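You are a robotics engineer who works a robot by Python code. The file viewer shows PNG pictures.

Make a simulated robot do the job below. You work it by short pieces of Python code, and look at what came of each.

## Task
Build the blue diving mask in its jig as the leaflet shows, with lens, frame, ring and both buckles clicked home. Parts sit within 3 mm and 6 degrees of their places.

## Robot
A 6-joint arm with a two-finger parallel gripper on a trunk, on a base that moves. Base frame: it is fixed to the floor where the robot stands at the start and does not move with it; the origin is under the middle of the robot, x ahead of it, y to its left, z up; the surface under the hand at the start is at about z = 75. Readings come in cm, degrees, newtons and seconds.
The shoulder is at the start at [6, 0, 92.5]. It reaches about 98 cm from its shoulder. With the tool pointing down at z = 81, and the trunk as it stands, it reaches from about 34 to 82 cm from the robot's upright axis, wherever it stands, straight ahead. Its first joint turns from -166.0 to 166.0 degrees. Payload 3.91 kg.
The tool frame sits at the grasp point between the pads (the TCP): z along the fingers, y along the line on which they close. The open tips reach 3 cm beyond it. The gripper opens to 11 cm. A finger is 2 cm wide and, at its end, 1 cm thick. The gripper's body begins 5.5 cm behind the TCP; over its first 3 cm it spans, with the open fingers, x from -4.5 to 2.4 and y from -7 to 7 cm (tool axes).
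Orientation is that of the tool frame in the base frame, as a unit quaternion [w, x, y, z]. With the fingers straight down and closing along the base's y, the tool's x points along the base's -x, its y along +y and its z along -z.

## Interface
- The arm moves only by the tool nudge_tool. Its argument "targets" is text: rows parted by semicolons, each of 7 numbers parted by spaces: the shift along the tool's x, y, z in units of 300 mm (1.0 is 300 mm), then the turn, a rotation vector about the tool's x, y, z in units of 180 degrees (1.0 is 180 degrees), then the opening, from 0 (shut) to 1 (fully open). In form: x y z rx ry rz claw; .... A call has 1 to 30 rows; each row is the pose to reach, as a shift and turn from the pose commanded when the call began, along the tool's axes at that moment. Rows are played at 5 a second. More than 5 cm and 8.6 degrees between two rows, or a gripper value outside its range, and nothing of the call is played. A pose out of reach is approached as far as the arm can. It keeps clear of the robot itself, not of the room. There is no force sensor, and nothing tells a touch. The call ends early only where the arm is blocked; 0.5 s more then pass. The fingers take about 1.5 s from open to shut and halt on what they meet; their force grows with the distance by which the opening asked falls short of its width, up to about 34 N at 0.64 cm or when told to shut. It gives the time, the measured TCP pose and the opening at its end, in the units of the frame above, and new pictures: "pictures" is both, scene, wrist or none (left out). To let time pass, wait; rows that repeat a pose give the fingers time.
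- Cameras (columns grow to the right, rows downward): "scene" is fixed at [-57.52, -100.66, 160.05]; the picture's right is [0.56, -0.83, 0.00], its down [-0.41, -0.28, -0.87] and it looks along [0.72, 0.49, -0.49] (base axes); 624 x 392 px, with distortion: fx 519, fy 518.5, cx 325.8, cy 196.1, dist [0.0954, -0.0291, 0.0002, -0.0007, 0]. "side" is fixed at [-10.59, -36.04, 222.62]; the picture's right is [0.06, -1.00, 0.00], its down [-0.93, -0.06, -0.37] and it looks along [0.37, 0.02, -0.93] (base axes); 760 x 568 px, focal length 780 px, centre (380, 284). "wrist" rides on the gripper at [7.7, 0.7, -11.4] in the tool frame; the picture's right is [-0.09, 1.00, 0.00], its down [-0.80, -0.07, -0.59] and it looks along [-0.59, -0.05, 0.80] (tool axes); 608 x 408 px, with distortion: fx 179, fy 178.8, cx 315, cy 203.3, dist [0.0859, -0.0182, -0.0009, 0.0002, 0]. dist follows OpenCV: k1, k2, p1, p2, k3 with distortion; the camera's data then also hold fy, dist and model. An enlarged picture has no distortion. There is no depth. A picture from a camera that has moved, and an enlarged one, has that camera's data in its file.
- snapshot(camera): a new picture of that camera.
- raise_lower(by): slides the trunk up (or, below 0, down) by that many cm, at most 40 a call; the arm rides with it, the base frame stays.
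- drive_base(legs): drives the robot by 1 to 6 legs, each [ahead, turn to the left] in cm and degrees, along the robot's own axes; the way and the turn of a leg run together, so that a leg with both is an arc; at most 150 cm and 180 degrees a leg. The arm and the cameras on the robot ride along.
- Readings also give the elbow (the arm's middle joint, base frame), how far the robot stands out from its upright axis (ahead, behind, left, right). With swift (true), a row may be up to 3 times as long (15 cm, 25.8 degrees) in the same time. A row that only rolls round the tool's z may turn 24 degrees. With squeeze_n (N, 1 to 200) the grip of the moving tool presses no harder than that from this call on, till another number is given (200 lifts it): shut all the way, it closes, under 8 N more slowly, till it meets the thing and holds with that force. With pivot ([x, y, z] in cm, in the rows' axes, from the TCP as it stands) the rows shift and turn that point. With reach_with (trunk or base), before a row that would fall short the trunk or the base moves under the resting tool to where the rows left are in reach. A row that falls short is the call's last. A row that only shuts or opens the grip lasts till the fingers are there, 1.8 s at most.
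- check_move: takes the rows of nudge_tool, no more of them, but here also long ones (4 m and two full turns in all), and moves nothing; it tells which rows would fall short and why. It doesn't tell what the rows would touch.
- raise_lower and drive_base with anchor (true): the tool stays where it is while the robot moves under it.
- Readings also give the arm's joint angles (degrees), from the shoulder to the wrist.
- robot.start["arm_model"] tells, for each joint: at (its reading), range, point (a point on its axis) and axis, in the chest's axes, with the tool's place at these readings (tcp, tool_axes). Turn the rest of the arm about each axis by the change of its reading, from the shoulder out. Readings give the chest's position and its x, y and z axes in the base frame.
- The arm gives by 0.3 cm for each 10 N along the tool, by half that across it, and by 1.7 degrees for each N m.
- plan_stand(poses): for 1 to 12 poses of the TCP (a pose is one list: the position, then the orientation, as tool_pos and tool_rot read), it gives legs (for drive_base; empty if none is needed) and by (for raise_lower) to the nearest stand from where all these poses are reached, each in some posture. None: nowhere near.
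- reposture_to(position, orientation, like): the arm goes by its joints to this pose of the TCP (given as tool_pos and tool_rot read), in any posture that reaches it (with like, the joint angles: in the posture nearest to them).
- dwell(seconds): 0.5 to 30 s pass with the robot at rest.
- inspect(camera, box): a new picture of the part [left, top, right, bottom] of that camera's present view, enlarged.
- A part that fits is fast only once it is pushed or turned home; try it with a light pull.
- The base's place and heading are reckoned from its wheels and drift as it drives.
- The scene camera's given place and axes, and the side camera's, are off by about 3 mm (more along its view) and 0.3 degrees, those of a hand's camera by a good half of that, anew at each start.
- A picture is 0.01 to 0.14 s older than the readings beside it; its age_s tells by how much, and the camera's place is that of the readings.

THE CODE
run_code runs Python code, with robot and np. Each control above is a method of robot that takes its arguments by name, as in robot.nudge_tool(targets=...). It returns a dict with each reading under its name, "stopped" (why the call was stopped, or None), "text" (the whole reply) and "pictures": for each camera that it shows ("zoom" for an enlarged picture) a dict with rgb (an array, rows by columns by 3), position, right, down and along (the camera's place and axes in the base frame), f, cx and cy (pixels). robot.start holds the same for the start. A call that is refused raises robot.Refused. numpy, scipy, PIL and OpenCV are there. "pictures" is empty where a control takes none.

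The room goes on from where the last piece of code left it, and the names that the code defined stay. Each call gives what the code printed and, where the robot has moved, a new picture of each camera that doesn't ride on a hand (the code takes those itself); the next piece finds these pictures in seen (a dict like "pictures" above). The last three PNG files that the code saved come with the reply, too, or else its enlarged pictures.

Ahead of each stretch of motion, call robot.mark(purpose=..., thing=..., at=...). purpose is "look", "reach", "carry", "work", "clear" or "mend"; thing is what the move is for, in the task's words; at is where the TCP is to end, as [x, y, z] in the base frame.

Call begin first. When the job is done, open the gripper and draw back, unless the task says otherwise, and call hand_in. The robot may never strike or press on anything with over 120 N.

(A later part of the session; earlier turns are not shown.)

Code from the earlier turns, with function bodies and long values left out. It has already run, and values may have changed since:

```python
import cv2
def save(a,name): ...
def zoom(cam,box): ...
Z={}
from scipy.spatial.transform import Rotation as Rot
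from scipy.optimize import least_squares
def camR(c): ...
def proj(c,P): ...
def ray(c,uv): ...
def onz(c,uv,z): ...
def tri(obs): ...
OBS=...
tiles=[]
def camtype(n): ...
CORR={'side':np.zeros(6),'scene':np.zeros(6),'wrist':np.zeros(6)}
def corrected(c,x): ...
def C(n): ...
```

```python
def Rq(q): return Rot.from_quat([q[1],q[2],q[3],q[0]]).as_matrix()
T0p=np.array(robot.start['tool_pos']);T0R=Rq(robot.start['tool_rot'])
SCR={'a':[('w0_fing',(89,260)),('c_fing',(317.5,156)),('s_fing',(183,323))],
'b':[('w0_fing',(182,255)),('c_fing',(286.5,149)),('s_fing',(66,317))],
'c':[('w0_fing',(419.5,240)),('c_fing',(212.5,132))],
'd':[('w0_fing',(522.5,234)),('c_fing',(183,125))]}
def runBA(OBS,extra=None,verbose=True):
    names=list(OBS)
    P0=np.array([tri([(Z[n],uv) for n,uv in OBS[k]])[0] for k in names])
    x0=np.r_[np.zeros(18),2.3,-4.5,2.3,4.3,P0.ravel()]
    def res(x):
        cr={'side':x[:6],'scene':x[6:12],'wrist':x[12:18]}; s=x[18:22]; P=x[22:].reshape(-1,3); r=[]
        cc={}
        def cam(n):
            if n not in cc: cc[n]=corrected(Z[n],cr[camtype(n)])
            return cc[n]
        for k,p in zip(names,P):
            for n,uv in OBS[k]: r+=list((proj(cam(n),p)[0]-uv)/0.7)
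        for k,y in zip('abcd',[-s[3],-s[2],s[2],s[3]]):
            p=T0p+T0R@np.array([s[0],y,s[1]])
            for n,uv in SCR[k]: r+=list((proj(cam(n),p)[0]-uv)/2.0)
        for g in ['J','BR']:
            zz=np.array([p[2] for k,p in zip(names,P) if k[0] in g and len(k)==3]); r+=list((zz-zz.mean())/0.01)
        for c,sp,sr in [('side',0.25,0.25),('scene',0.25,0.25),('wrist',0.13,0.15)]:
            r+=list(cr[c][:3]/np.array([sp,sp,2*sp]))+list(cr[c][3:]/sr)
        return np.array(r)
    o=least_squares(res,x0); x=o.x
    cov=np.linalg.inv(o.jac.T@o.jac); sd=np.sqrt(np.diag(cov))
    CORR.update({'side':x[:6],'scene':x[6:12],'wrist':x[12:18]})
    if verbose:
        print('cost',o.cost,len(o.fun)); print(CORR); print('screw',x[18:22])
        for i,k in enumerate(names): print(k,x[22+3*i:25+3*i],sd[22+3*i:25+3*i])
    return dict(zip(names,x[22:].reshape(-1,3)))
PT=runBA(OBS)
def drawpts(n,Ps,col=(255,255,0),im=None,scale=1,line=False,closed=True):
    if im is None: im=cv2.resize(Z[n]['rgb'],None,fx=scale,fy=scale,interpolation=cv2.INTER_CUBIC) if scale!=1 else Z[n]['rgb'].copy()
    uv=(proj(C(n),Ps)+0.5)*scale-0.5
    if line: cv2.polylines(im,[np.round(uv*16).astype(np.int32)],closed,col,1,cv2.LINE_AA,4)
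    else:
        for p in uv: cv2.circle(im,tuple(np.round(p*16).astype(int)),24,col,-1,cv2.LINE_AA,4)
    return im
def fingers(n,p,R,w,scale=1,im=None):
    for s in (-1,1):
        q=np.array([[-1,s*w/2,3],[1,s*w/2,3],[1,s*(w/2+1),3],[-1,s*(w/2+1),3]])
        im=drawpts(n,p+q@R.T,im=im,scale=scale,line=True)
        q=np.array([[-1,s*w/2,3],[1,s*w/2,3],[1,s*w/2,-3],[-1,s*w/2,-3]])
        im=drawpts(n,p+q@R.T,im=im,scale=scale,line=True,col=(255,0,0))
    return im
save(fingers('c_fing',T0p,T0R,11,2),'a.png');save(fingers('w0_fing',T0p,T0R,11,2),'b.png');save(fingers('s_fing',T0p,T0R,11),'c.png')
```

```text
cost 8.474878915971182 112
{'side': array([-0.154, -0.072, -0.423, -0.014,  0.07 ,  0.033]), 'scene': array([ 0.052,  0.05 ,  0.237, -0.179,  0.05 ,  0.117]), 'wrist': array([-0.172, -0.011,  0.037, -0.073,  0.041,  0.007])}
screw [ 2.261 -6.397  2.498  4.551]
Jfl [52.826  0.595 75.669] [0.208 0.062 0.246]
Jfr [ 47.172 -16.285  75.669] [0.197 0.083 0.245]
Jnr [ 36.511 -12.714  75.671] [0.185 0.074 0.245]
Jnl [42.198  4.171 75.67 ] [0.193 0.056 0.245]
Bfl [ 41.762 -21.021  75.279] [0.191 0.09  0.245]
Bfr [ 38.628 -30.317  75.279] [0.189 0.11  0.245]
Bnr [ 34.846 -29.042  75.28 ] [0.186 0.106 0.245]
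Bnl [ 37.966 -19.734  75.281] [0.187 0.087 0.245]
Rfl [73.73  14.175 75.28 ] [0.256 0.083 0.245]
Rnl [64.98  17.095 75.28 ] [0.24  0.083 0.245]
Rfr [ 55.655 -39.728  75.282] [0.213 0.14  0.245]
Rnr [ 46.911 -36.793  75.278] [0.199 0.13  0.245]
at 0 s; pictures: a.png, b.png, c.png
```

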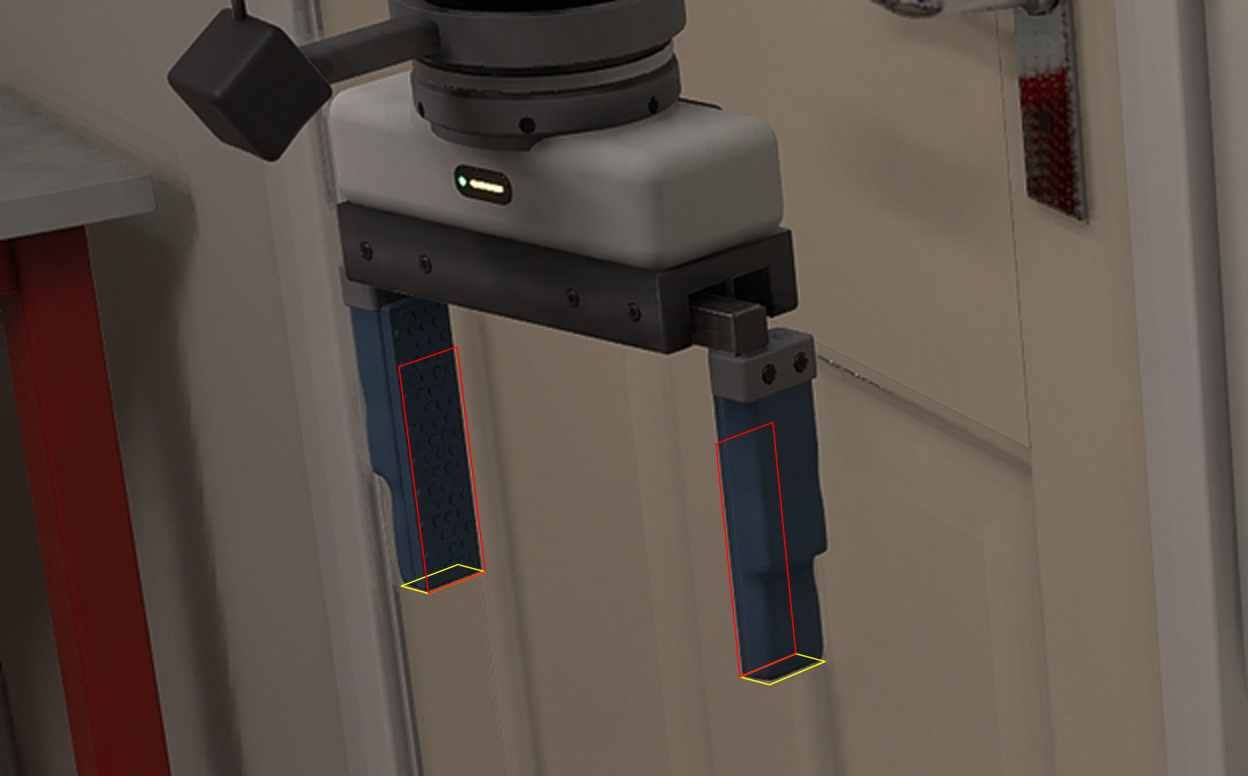

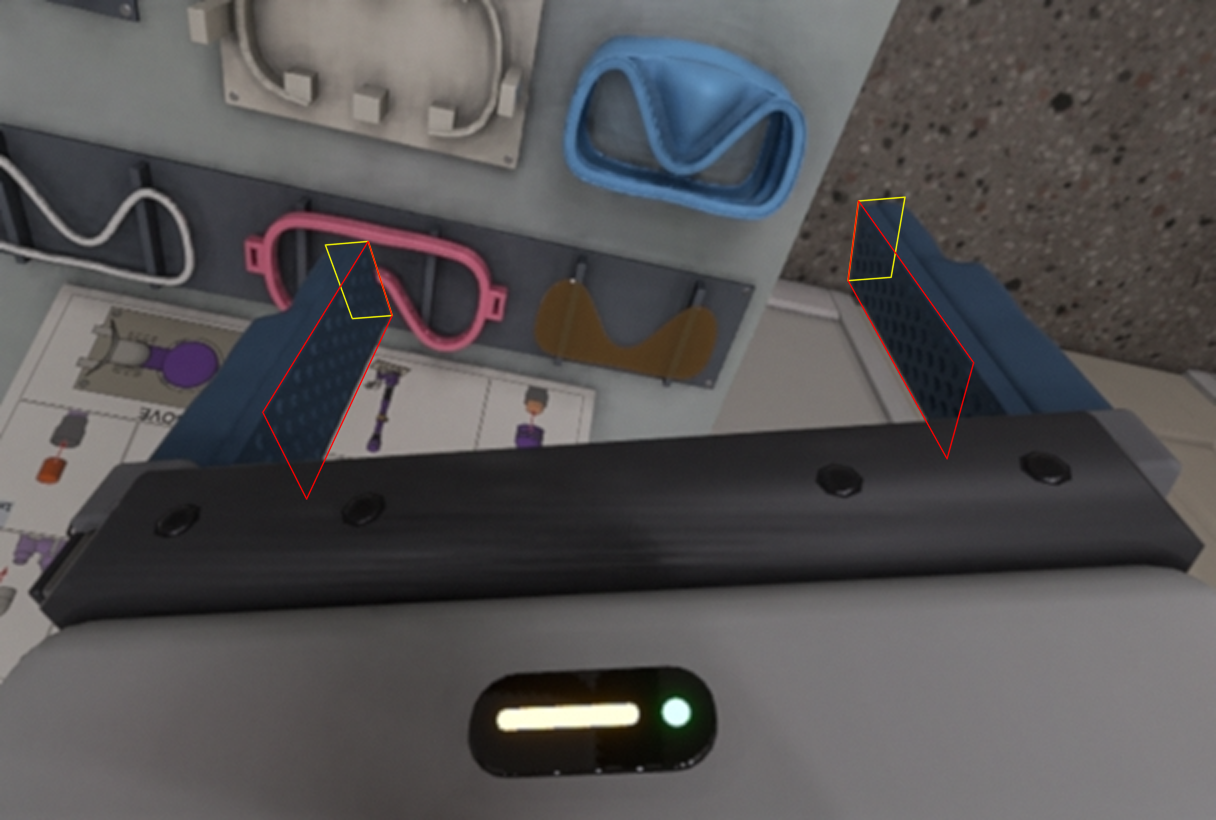

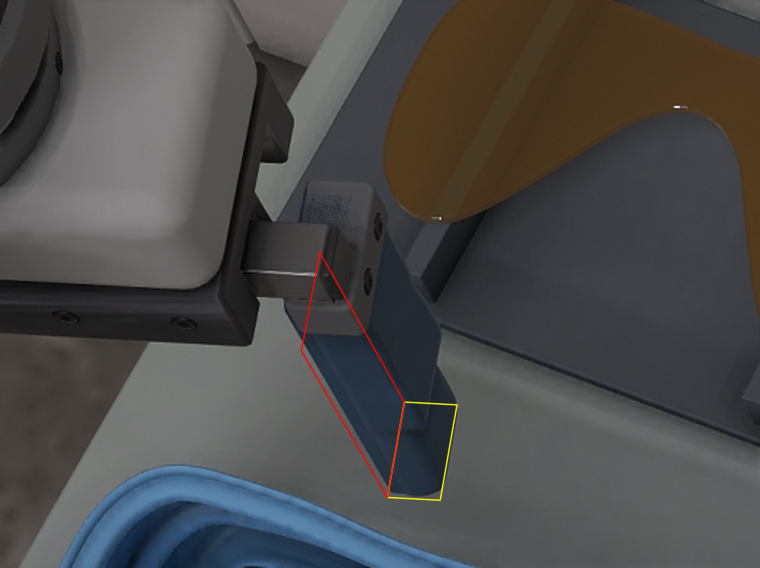

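```python
def setJ(PT):
    global JO,JR
    JO=np.mean([PT[k] for k in ['Jfl','Jfr','Jnr','Jnl']],0); JO[2]=0
    u=PT['Jfr']-PT['Jfl']+PT['Jnr']-PT['Jnl']; v=PT['Jfr']+PT['Jfl']-PT['Jnr']-PT['Jnl']
    a=(np.arctan2(u[1],u[0])*17.8**2+(np.arctan2(v[1],v[0])-np.pi/2)*11.2**2)/(17.8**2+11.2**2)
    JR=Rot.from_euler('z',a).as_matrix(); print(JO,np.degrees(a))
setJ(PT)
def toJ(P): return (np.array(P)-JO)@JR
def frJ(P): return np.array(P,float)@JR.T+JO
for k in PT: print(k,toJ(PT[k]))
def T(*o):
    P,e=tri([(C(n),uv) for n,uv in o]); return toJ(P),np.array(e)
print('postL top nl',T(('s_jig',(108,161)),('c_jig',(168,19)),('w0_jig',(465,256))))
print('postL top nr',T(('s_jig',(131,169)),('c_jig',(176,25)),('w0_jig',(449,253))))
print('postR top nl',T(('s_jig',(577,342)),('c_jig',(327,143)),('w0_jig',(98,187))))
print('postR top nr',T(('s_jig',(600,350)),('c_jig',(336,150)),('w0_jig',(80,184))))
print('blk near top nr',T(('s_jig',(317,417)),('c_jig',(180,149)),('w0_jig',(273,106))))
print('blk far top nr',T(('s_jig',(426,203)),('c_jig',(310,103)),('w0_jig',(270,282))))
print('blk farL top nr',T(('s_jig',(311,166)),('c_jig',(271,86)),('w0_jig',(357,298))))
print('plate corner nr top',T(('s_jig',(558,553)),('c_jig',(254,265)),('w0_jig',(102,35))))
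print('buck L top nr',T(('s_buck',(277,263)),('c_buck',(248,139)),('w0_buck',(295,213))))
print('buck L top nl',T(('s_buck',(209,241)),('c_buck',(216,119)),('w0_buck',(353,223))))
print('buck L top fr',T(('s_buck',(318,179)),('c_buck',(302,117)),('w0_buck',(311,285))))
print('buck R top nr',T(('s_buck',(494,348)),('c_buck',(343,215)),('w0_buck',(123,171))))
print('buck R top nl',T(('s_buck',(426,324)),('c_buck',(309,194)),('w0_buck',(184,182))))
print('buck R top fr',T(('s_buck',(533,262)),('c_buck',(397,191)),('w0_buck',(144,245))))
print('ear R nr',T(('s_frame',(595,403)),('c_frame',(270,177)),('w0_frame',(86,142))))
print('ear R fr',T(('s_frame',(623,341)),('c_frame',(303,165)),('w0_frame',(90,190))))
print('ear L nl',T(('s_frame',(110,221)),('c_frame',(91,55)),('w0_frame',(493,221))))
print('ear L fl',T(('s_frame',(141,166)),('c_frame',(123,45)),('w0_frame',(485,267))))
print('rail ring R near',T(('s_ring',(476,444)),('c_frame',(409,346)),('w0_ring',(145,85))))
```

```text
[44.677 -6.058  0.   ] -108.56420974738332
Jfl [-8.901  5.607 75.669]
Jfr [ 8.9    5.621 75.669]
Jnr [ 8.909 -5.622 75.671]
Jnl [-8.908 -5.606 75.67 ]
Bfl [15.112  2.001 75.279]
Bfr [24.922  1.99  75.279]
Bnr [24.917 -2.002 75.28 ]
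Bnl [15.101 -2.007 75.281]
Rfl [-28.431  21.1    75.28 ]
Rnl [-28.413  11.876  75.28 ]
Rfr [28.422 21.126 75.282]
Rnr [28.424 11.904 75.278]
postL top nl (array([-9.008, -0.822, 80.155]), array([0.35 , 0.359, 0.707]))
postL top nr (array([-8.204, -0.764, 80.088]), array([0.342, 0.364, 0.703]))
postR top nl (array([ 8.167, -0.519, 80.215]), array([0.028, 0.031, 0.04 ]))
postR top nr (array([ 8.984, -0.467, 80.172]), array([0.014, 0.017, 0.015]))
blk near top nr (array([ 0.79 , -5.463, 78.105]), array([0.023, 0.054, 0.032]))
blk far top nr (array([ 0.806,  2.79 , 78.022]), array([0.03 , 0.064, 0.063]))
blk farL top nr (array([-3.627,  2.855, 77.083]), array([0.024, 0.053, 0.041]))
plate corner nr top (array([ 9.492, -6.142, 75.479]), array([0.017, 0.012, 0.013]))
buck L top nr (array([17.768, -1.043, 78.54 ]), array([0.016, 0.078, 0.09 ]))
buck L top nl (array([16.089, -1.119, 78.403]), array([0.062, 0.085, 0.127]))
buck L top fr (array([17.776,  1.09 , 78.524]), array([0.05 , 0.03 , 0.041]))
buck R top nr (array([22.961, -1.029, 78.491]), array([0.021, 0.082, 0.065]))
buck R top nl (array([21.274, -1.088, 78.346]), array([0.062, 0.068, 0.107]))
buck R top fr (array([22.954,  1.09 , 78.517]), array([0.028, 0.017, 0.025]))
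ear R nr (array([ 8.099, 14.911, 77.633]), array([0.055, 0.106, 0.084]))
ear R fr (array([ 8.053, 17.375, 77.605]), array([0.046, 0.029, 0.025]))
ear L nl (array([-10.327,  14.85 ,  77.669]), array([0.086, 0.124, 0.207]))
ear L fl (array([-10.321,  17.284,  77.656]), array([0.038, 0.021, 0.03 ]))
rail ring R near (array([24.876, 11.768, 76.546]), array([0.089, 0.086, 0.033]))
at 0 s; pictures: none, as the robot has not moved
```

```python
def ortho(n,z,box,s=50,gain=1.3,grid=True,img=None):
    u0,u1,v0,v1=box
    U,V=np.meshgrid(u0+np.arange(int((u1-u0)*s))/s,v1-np.arange(int((v1-v0)*s))/s)
    uv=proj(C(n),frJ(np.c_[U.ravel(),V.ravel(),np.full(U.size,z)])).astype(np.float32)
    im=cv2.remap(Z[n]['rgb'] if img is None else img,uv[:,0].reshape(U.shape),uv[:,1].reshape(U.shape),cv2.INTER_CUBIC)
    im=np.clip(im*gain,0,255).astype(np.uint8)
    if grid: im=addgrid(im,box,s)
    return im
def addgrid(im,box,s):
    u0,u1,v0,v1=box; o=im.copy()
    for u in range(int(np.ceil(u0)),int(u1)+1):
        x=int(round((u-u0)*s)); cv2.line(o,(x,0),(x,im.shape[0]),(0,255,0),1)
    for v in range(int(np.ceil(v0)),int(v1)+1):
        y=int(round((v1-v)*s)); cv2.line(o,(0,y),(im.shape[1],y),(0,255,0),1)
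    im=cv2.addWeighted(im,0.8,o,0.2,0)
    for u in range(int(np.ceil(u0)),int(u1)+1): cv2.putText(im,str(u),(int((u-u0)*s)+2,12),0,0.4,(255,255,0))
    for v in range(int(np.ceil(v0)),int(v1)+1): cv2.putText(im,str(v),(2,int((v1-v)*s)-2),0,0.4,(255,255,0))
    return im
b=(-28,-10,12,21)
save(np.vstack([ortho(n,76.75,b) for n in ['s_lens','w0_lens','c_skirt']]),'a.png')
b=(-11,9,11.5,21)
save(np.vstack([ortho(n,77.6,b) for n in ['s_frame','w0_frame','c_frame']]),'b.png')
b=(11,29,12,21)
save(np.vstack([ortho(n,76.85,b) for n in ['s_ring','w0_ring','c_frame']]),'c.png')
```

```text
at 0 s; pictures: a.png, b.png, c.png
```

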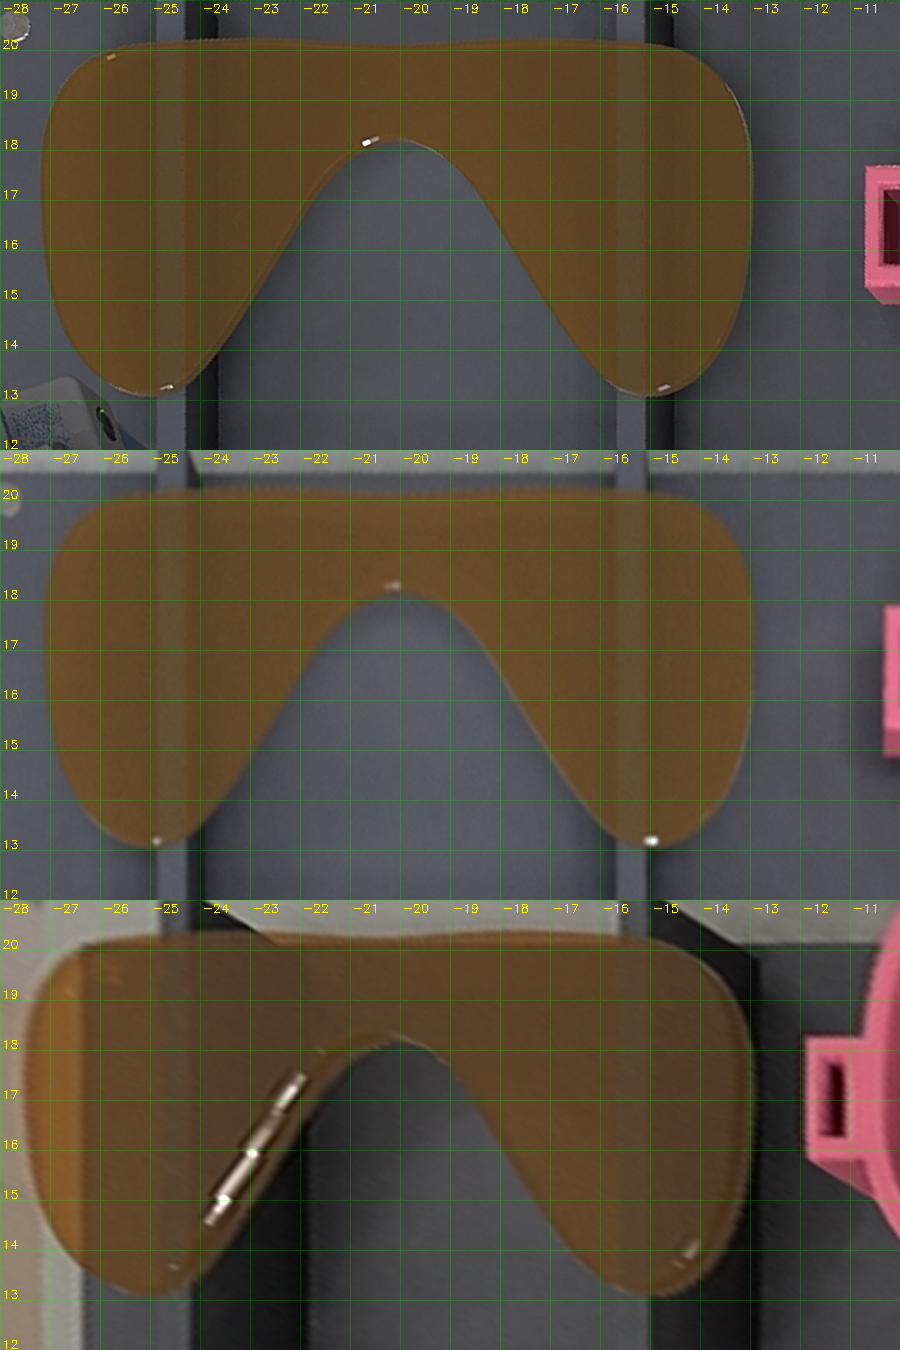

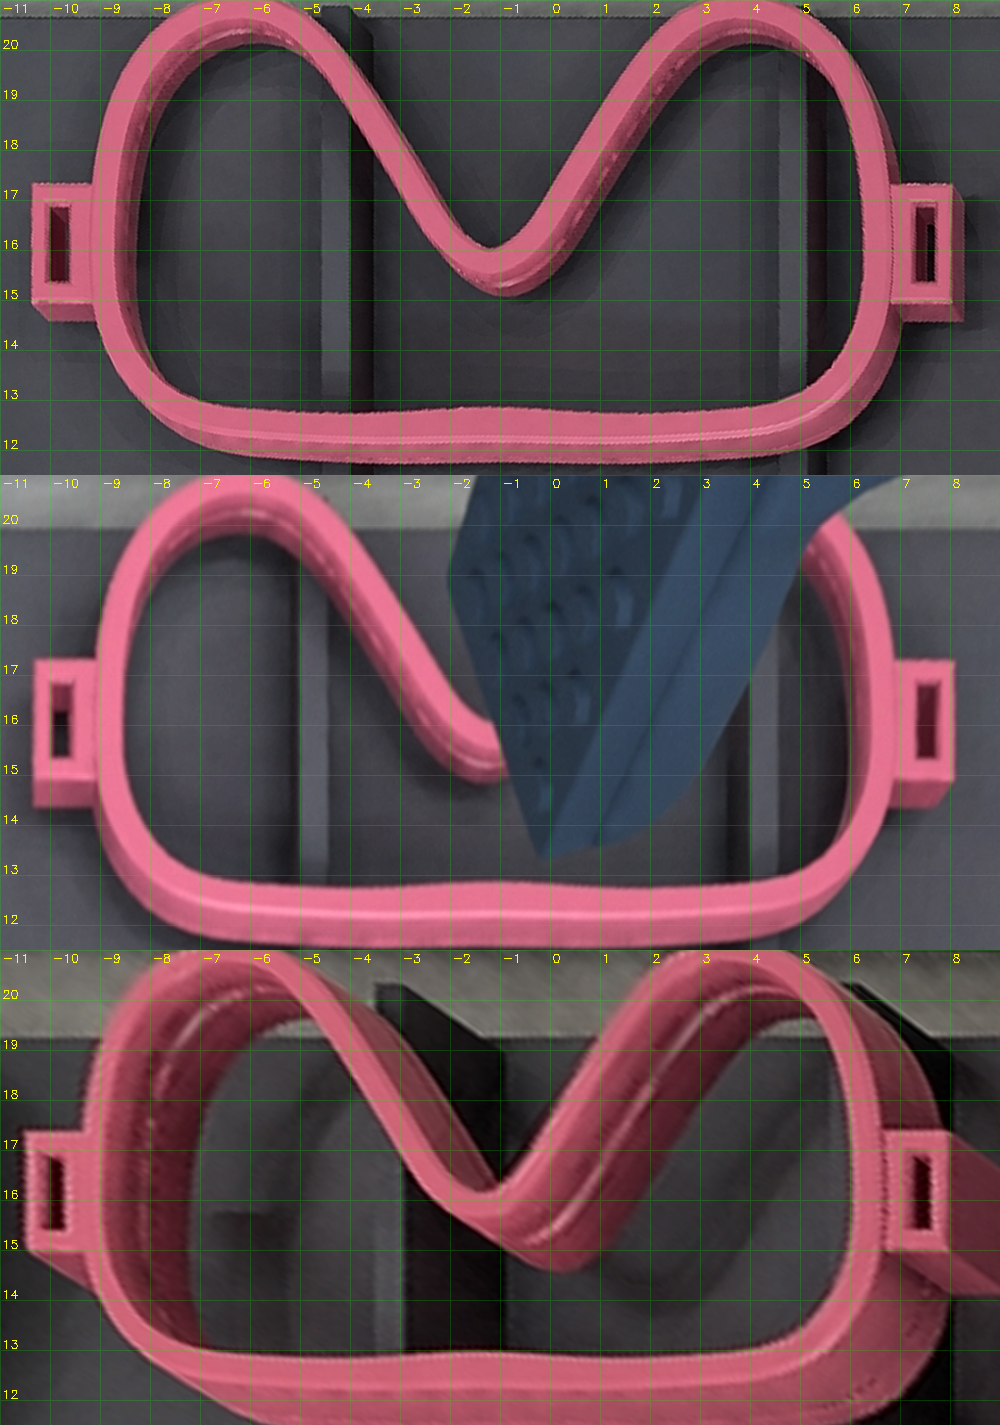

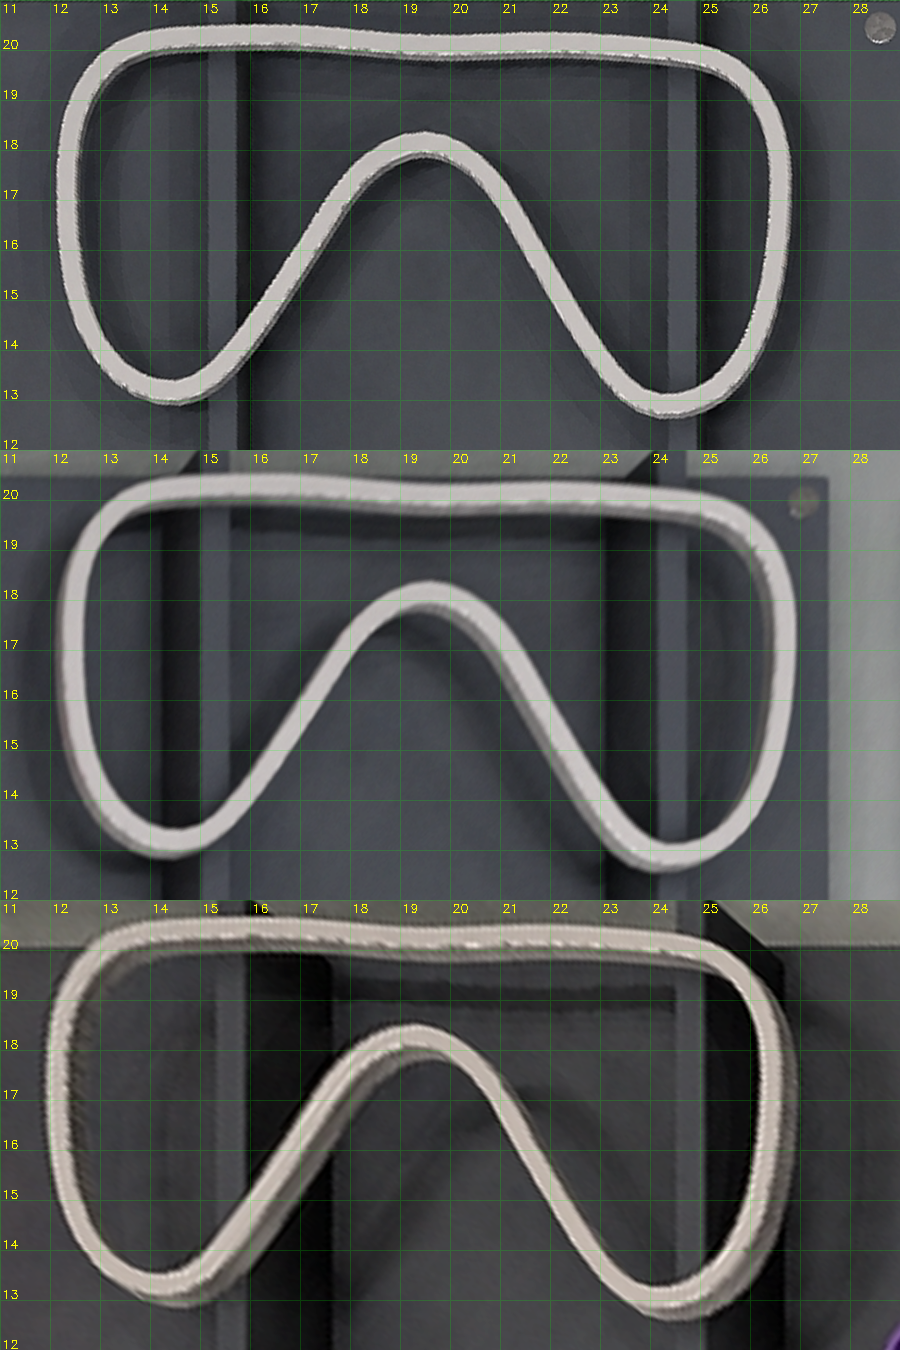

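```python
print('skirt corner L',T(('s_skirt',(165,320)),('w0_skirt',(440,165))))
print('skirt corner R',T(('s_skirt',(392,409)),('w0_skirt',(213,106))))
b=(-30,-11,-6,6)
save(np.vstack([ortho(n,79.5,b,s=40) for n in ['s_skirt','w0_skirt','c_skirt']]),'a.png')
b=(-10.5,10.5,-6.5,6.5)
save(np.vstack([ortho(n,77.1,b,s=40,gain=1.1) for n in ['s_jig','w0_jig','c_jig']]),'b.png')
Z['c_sk2']=zoom('scene',[203,160,255,203])
save(np.clip(cv2.resize(Z['c_sk2']['rgb'],None,fx=1.7,fy=1.7,interpolation=cv2.INTER_CUBIC)*1.5,0,255),'c.png')
```

```text
skirt corner L (array([-24.475,  -2.894,  77.528]), array([0.066, 0.066]))
skirt corner R (array([-14.997,  -3.371,  79.363]), array([0.003, 0.003]))
at 0 s; pictures: a.png, b.png, c.png
```

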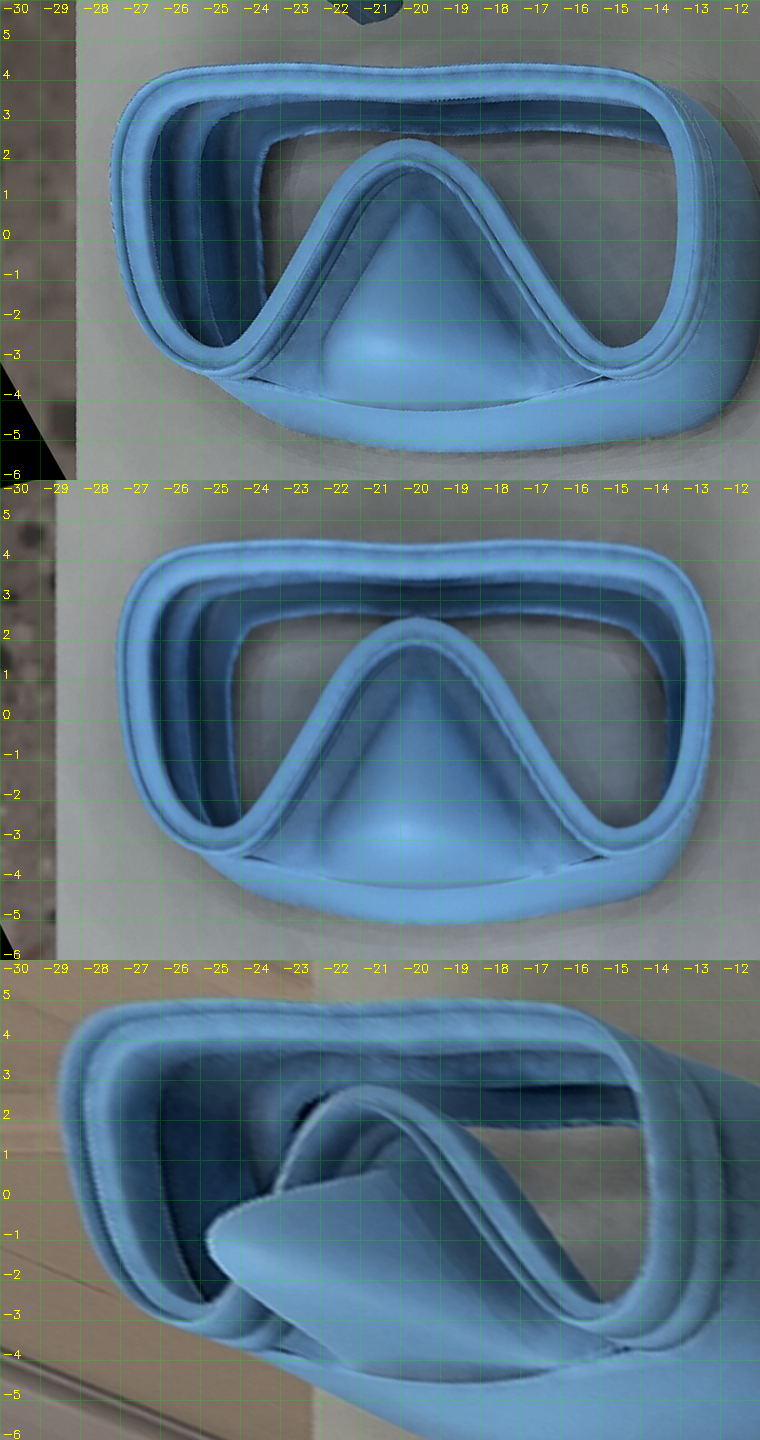

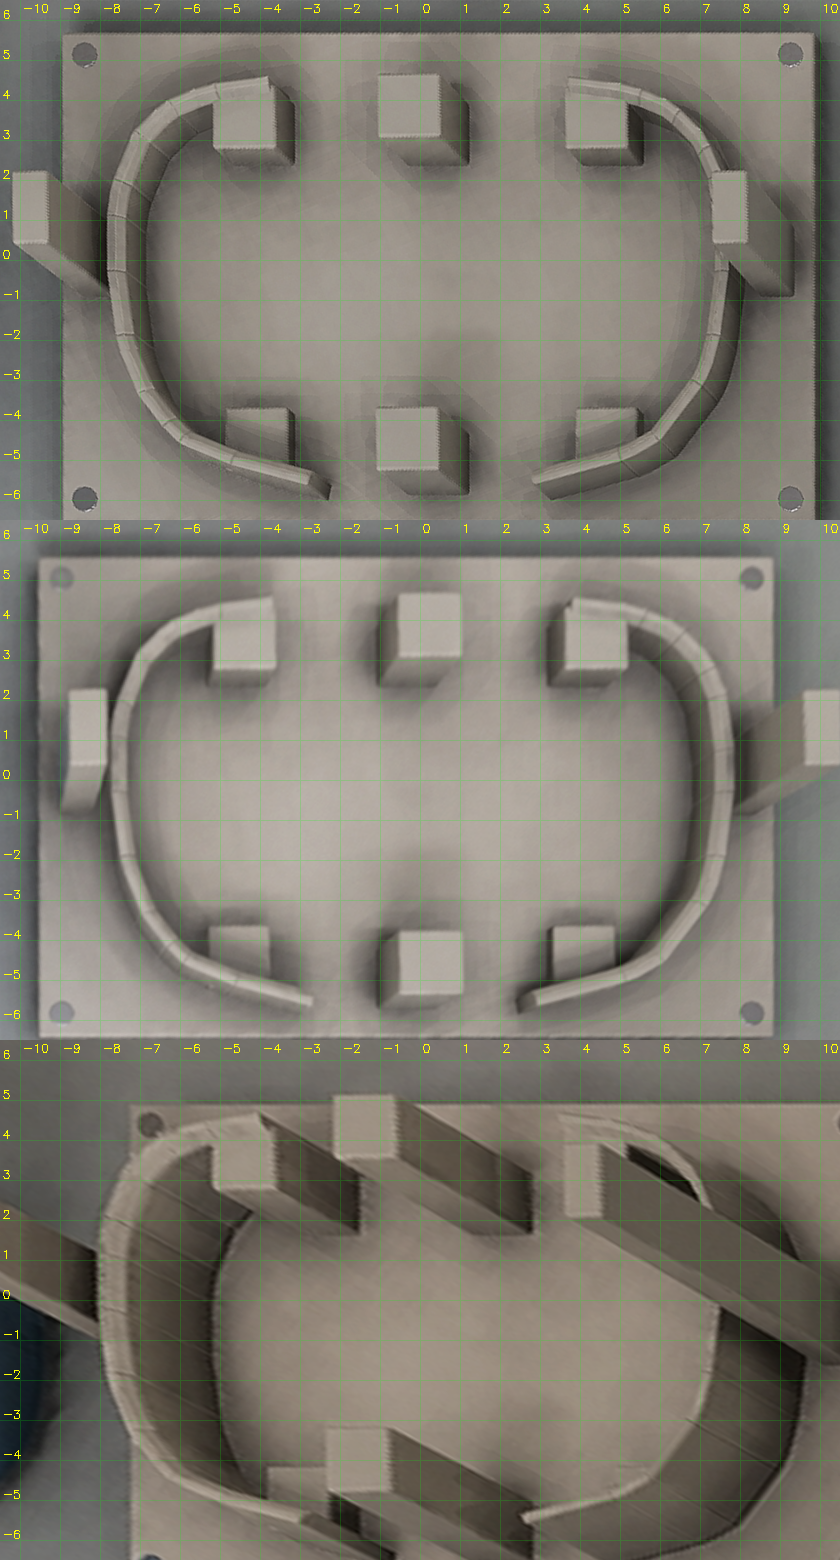

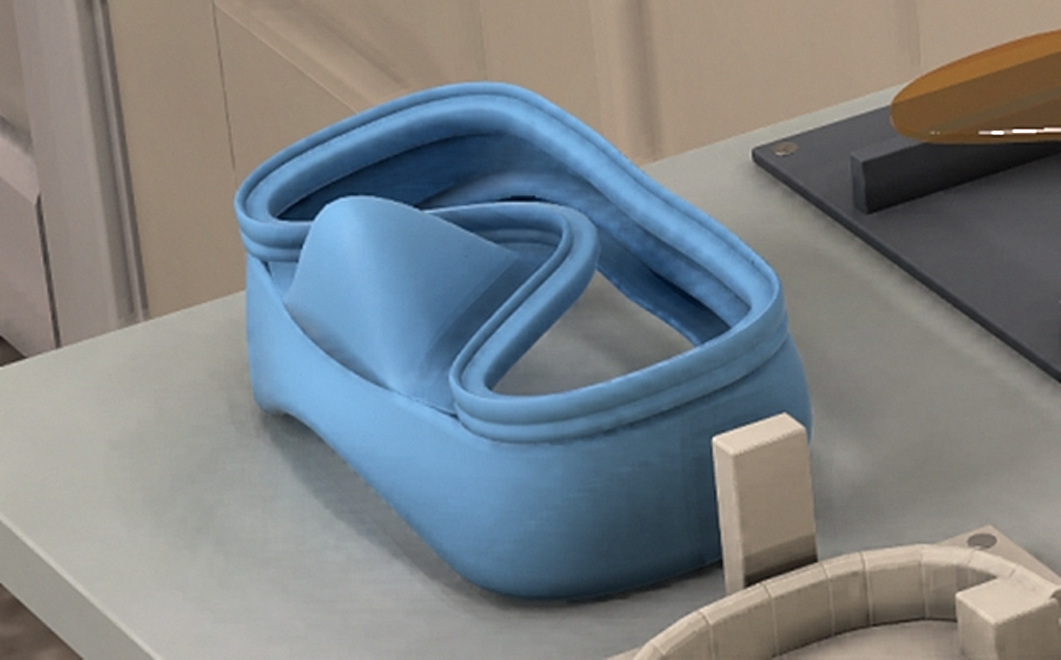

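```python
from scipy.spatial import cKDTree
from scipy.ndimage import gaussian_filter1d, map_coordinates, gaussian_filter
def contour_of(mask,box,s):
    cs,_=cv2.findContours(mask.astype(np.uint8),cv2.RETR_CCOMP,cv2.CHAIN_APPROX_NONE)
    cs=sorted(cs,key=lambda c:-len(c))
    return [np.c_[box[0]+c[:,0,0]/s,box[3]-c[:,0,1]/s] for c in cs]
def resample(c,n,sm=0):
    if sm: c=gaussian_filter1d(c,sm,axis=0,mode='wrap')
    d=np.r_[0,np.cumsum(np.linalg.norm(np.diff(np.vstack([c,c[:1]]),axis=0),axis=1))]
    t=np.linspace(0,d[-1],n,endpoint=False); cc=np.vstack([c,c[:1]])
    return np.c_[np.interp(t,d,cc[:,0]),np.interp(t,d,cc[:,1])]
def normals(c):
    t=np.roll(c,-1,0)-np.roll(c,1,0); t/=np.linalg.norm(t,axis=1)[:,None]
    n=np.c_[t[:,1],-t[:,0]]
    area=np.sum(c[:,0]*np.roll(c[:,1],-1)-c[:,1]*np.roll(c[:,0],-1))
    return n if area>0 else -n
def R2(a): a=np.radians(a); return np.array([[np.cos(a),-np.sin(a)],[np.sin(a),np.cos(a)]])
def symfit(c):
    tr=cKDTree(c); N=normals(c); m=(c.max(0)+c.min(0))/2
    def f(x):
        q=(c-[x[0],m[1]])@R2(x[1]); q[:,0]*=-1; q=q@R2(x[1]).T+[x[0],m[1]]
        d,i=tr.query(q); return np.sum((q-c[i])*N[i],1)
    o=least_squares(f,[m[0],0.0],diff_step=None,x_scale=[0.1,1]); return o.x,m[1],np.std(o.fun)
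b=(-28,-12,12,21)
LC={}
for n in ['s_lens','w0_lens']:
    im=ortho(n,76.85,b,s=100,gain=1,grid=False).astype(float)
    m=gaussian_filter(im[...,0]-im[...,2],2)
    mask=m>18
    c=contour_of(mask,b,100)[0]; c=resample(c,800,6); LC[n]=c
    print(n,c.min(0),c.max(0),symfit(c))
c=LC['s_lens']; x,mv,_=symfit(c)
q=(c-[x[0],mv])@R2(x[1]); qm=q*[-1,1]; d,i=cKDTree(resample(qm,8000)).query(q); q=(q+resample(qm,8000)[i])/2
LENS=resample(q,400,2); LENS[:,1]-=(LENS[:,1].max()+LENS[:,1].min())/2; LN=normals(LENS)
print(LENS.min(0),LENS.max(0), LENS[np.abs(LENS[:,0])<0.07])
# centroid
A=LENS[:,0]*np.roll(LENS[:,1],-1)-LENS[:,1]*np.roll(LENS[:,0],-1); print('cent',((LENS+np.roll(LENS,-1,0))*A[:,None]).sum(0)/(3*A.sum()),abs(A.sum())/2)
def big(n,box,sc,gain=1.5):
    im=Z[n]['rgb'][box[1]:box[3],box[0]:box[2]]; return np.clip(cv2.resize(im,None,fx=sc,fy=sc,interpolation=cv2.INTER_CUBIC)*gain,0,255).astype(np.uint8)
save(big('s_skirt',(90,90,590,480),2.4),'a.png'); save(big('w0_skirt',(100,60,500,370),3,1.3),'b.png')
```

```text
s_lens [-27.159  13.057] [-12.927  20.2  ] (array([-20.022,   0.045]), np.float64(16.628612089172904), np.float64(0.037956884196234386))
w0_lens [-27.1    12.999] [-12.912  20.193] (array([-19.993,   0.077]), np.float64(16.59581346147918), np.float64(0.030582730460131245))
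[-7.114 -3.566] [7.114 3.566] [[-0.033  1.495]
 [ 0.033  3.446]]
cent [-0.     0.588] 69.53242319318917
at 0 s; pictures: a.png, b.png
```

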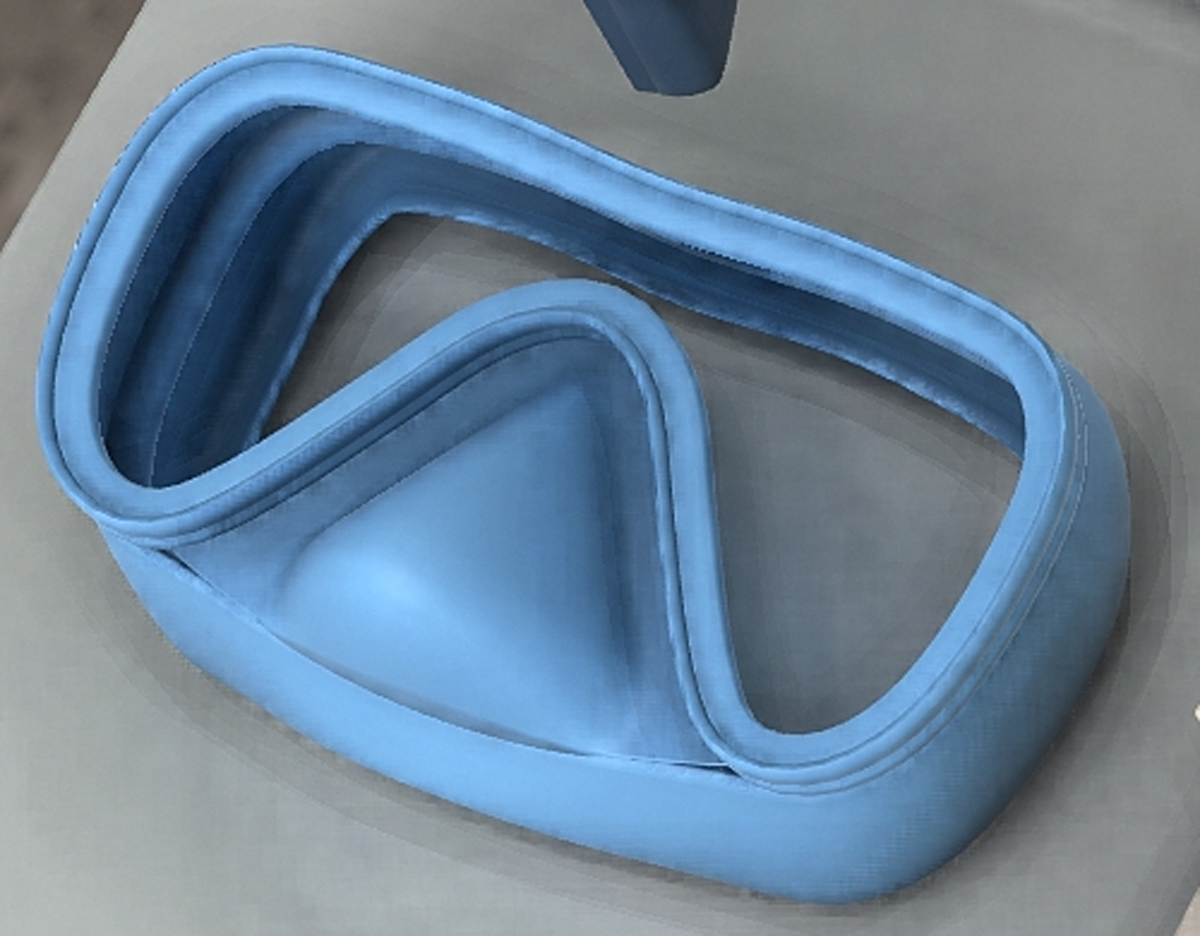

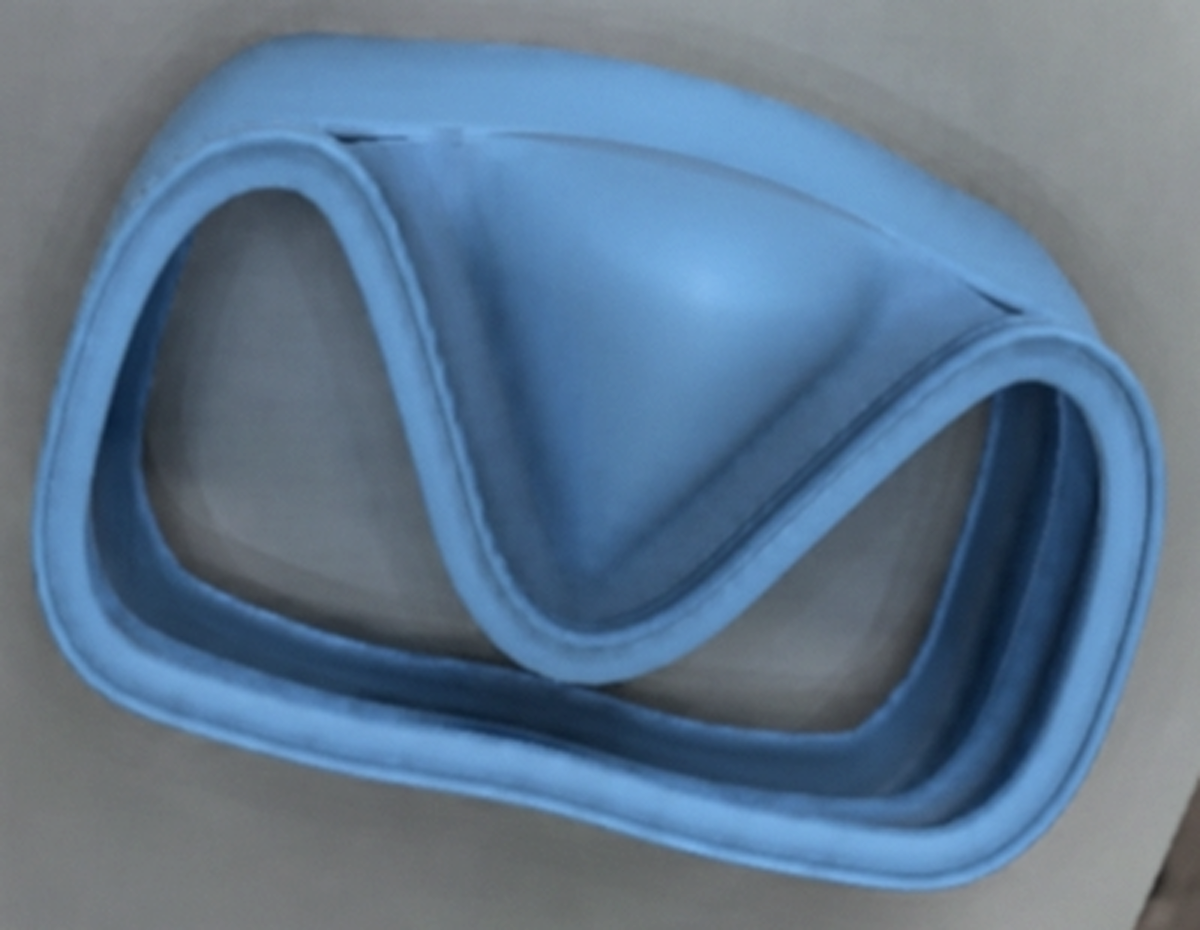

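```python
def unbig(p,o,sc): return (np.array(p,float)+0.5)/sc-0.5+o
crest={'s_skirt':unbig([(290,50),(220,66),(150,122),(95,215),(55,320),(43,410),(65,488),(130,526),(200,508),(300,452),(400,390),(500,328),(570,314),(630,345),(660,420),(675,560),(690,660),(720,745),(790,775),(880,740),(970,640),(1040,520),(1064,420),(1040,345),(950,281),(800,219),(680,184),(560,131),(420,76)],(90,90),2.4),
'w0_skirt':unbig([(280,135),(200,160),(120,240),(75,340),(45,470),(38,560),(70,660),(150,720),(300,762),(480,797),(620,835),(800,875),(930,885),(1030,840),(1110,700),(1150,570),(1160,470),(1130,370),(1040,328),(950,360),(850,445),(740,555),(660,620),(590,640),(520,600),(475,500),(440,380),(400,245),(350,165)],(100,60),3),
'c_sk2':unbig([(480,85),(400,100),(300,143),(245,185),(238,205),(260,222),(300,226),(440,212),(520,204),(565,222),(565,250),(520,300),(470,350),(453,380),(480,400),(560,400),(660,378),(740,345),(778,305),(765,262),(700,208),(630,160),(560,108)],(0,0),1.7)}
def poseR(x): return Rot.from_euler('xyz',x[3:6],degrees=True).as_matrix()
def curve(x,d,h=0): return np.c_[LENS+d*LN,np.full(len(LENS),h)]@poseR(x).T+x[:3]
def cdist(uv,pts):
    d,i=cKDTree(uv).query(pts); t=np.roll(uv,-1,0)-np.roll(uv,1,0); t/=np.linalg.norm(t,axis=1)[:,None]
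    e=pts-uv[i]; return e[:,0]*t[i,1]-e[:,1]*t[i,0]
def fitcurve(obs,x0,fixd=None):
    def f(x): return np.concatenate([cdist(proj(C(n),frJ(curve(x,x[6] if fixd is None else fixd))),p) for n,p in obs.items()]+[[0 if fixd is None else x[6]-fixd]])
    o=least_squares(f,x0,loss='soft_l1'); print(o.x,np.std(o.fun),np.sqrt(np.diag(np.linalg.inv(o.jac.T@o.jac)))*np.std(o.fun)); return o.x
SK=fitcurve(crest,[-19.4,0.3,80,5,0,0,0.3])
for n,f in zip(['s_skirt','w0_skirt','c_sk2'],'abc'):
    save(drawpts(n,frJ(curve(SK,SK[6])),line=True,scale=2),f+'.png')
```

```text
[-19.482   0.364  80.218   5.312   0.296   0.278   0.162] 1.3794195301449856 [0.018 0.018 0.028 0.469 0.216 0.217 0.01 ]
at 0 s; pictures: a.png, b.png, c.png
```

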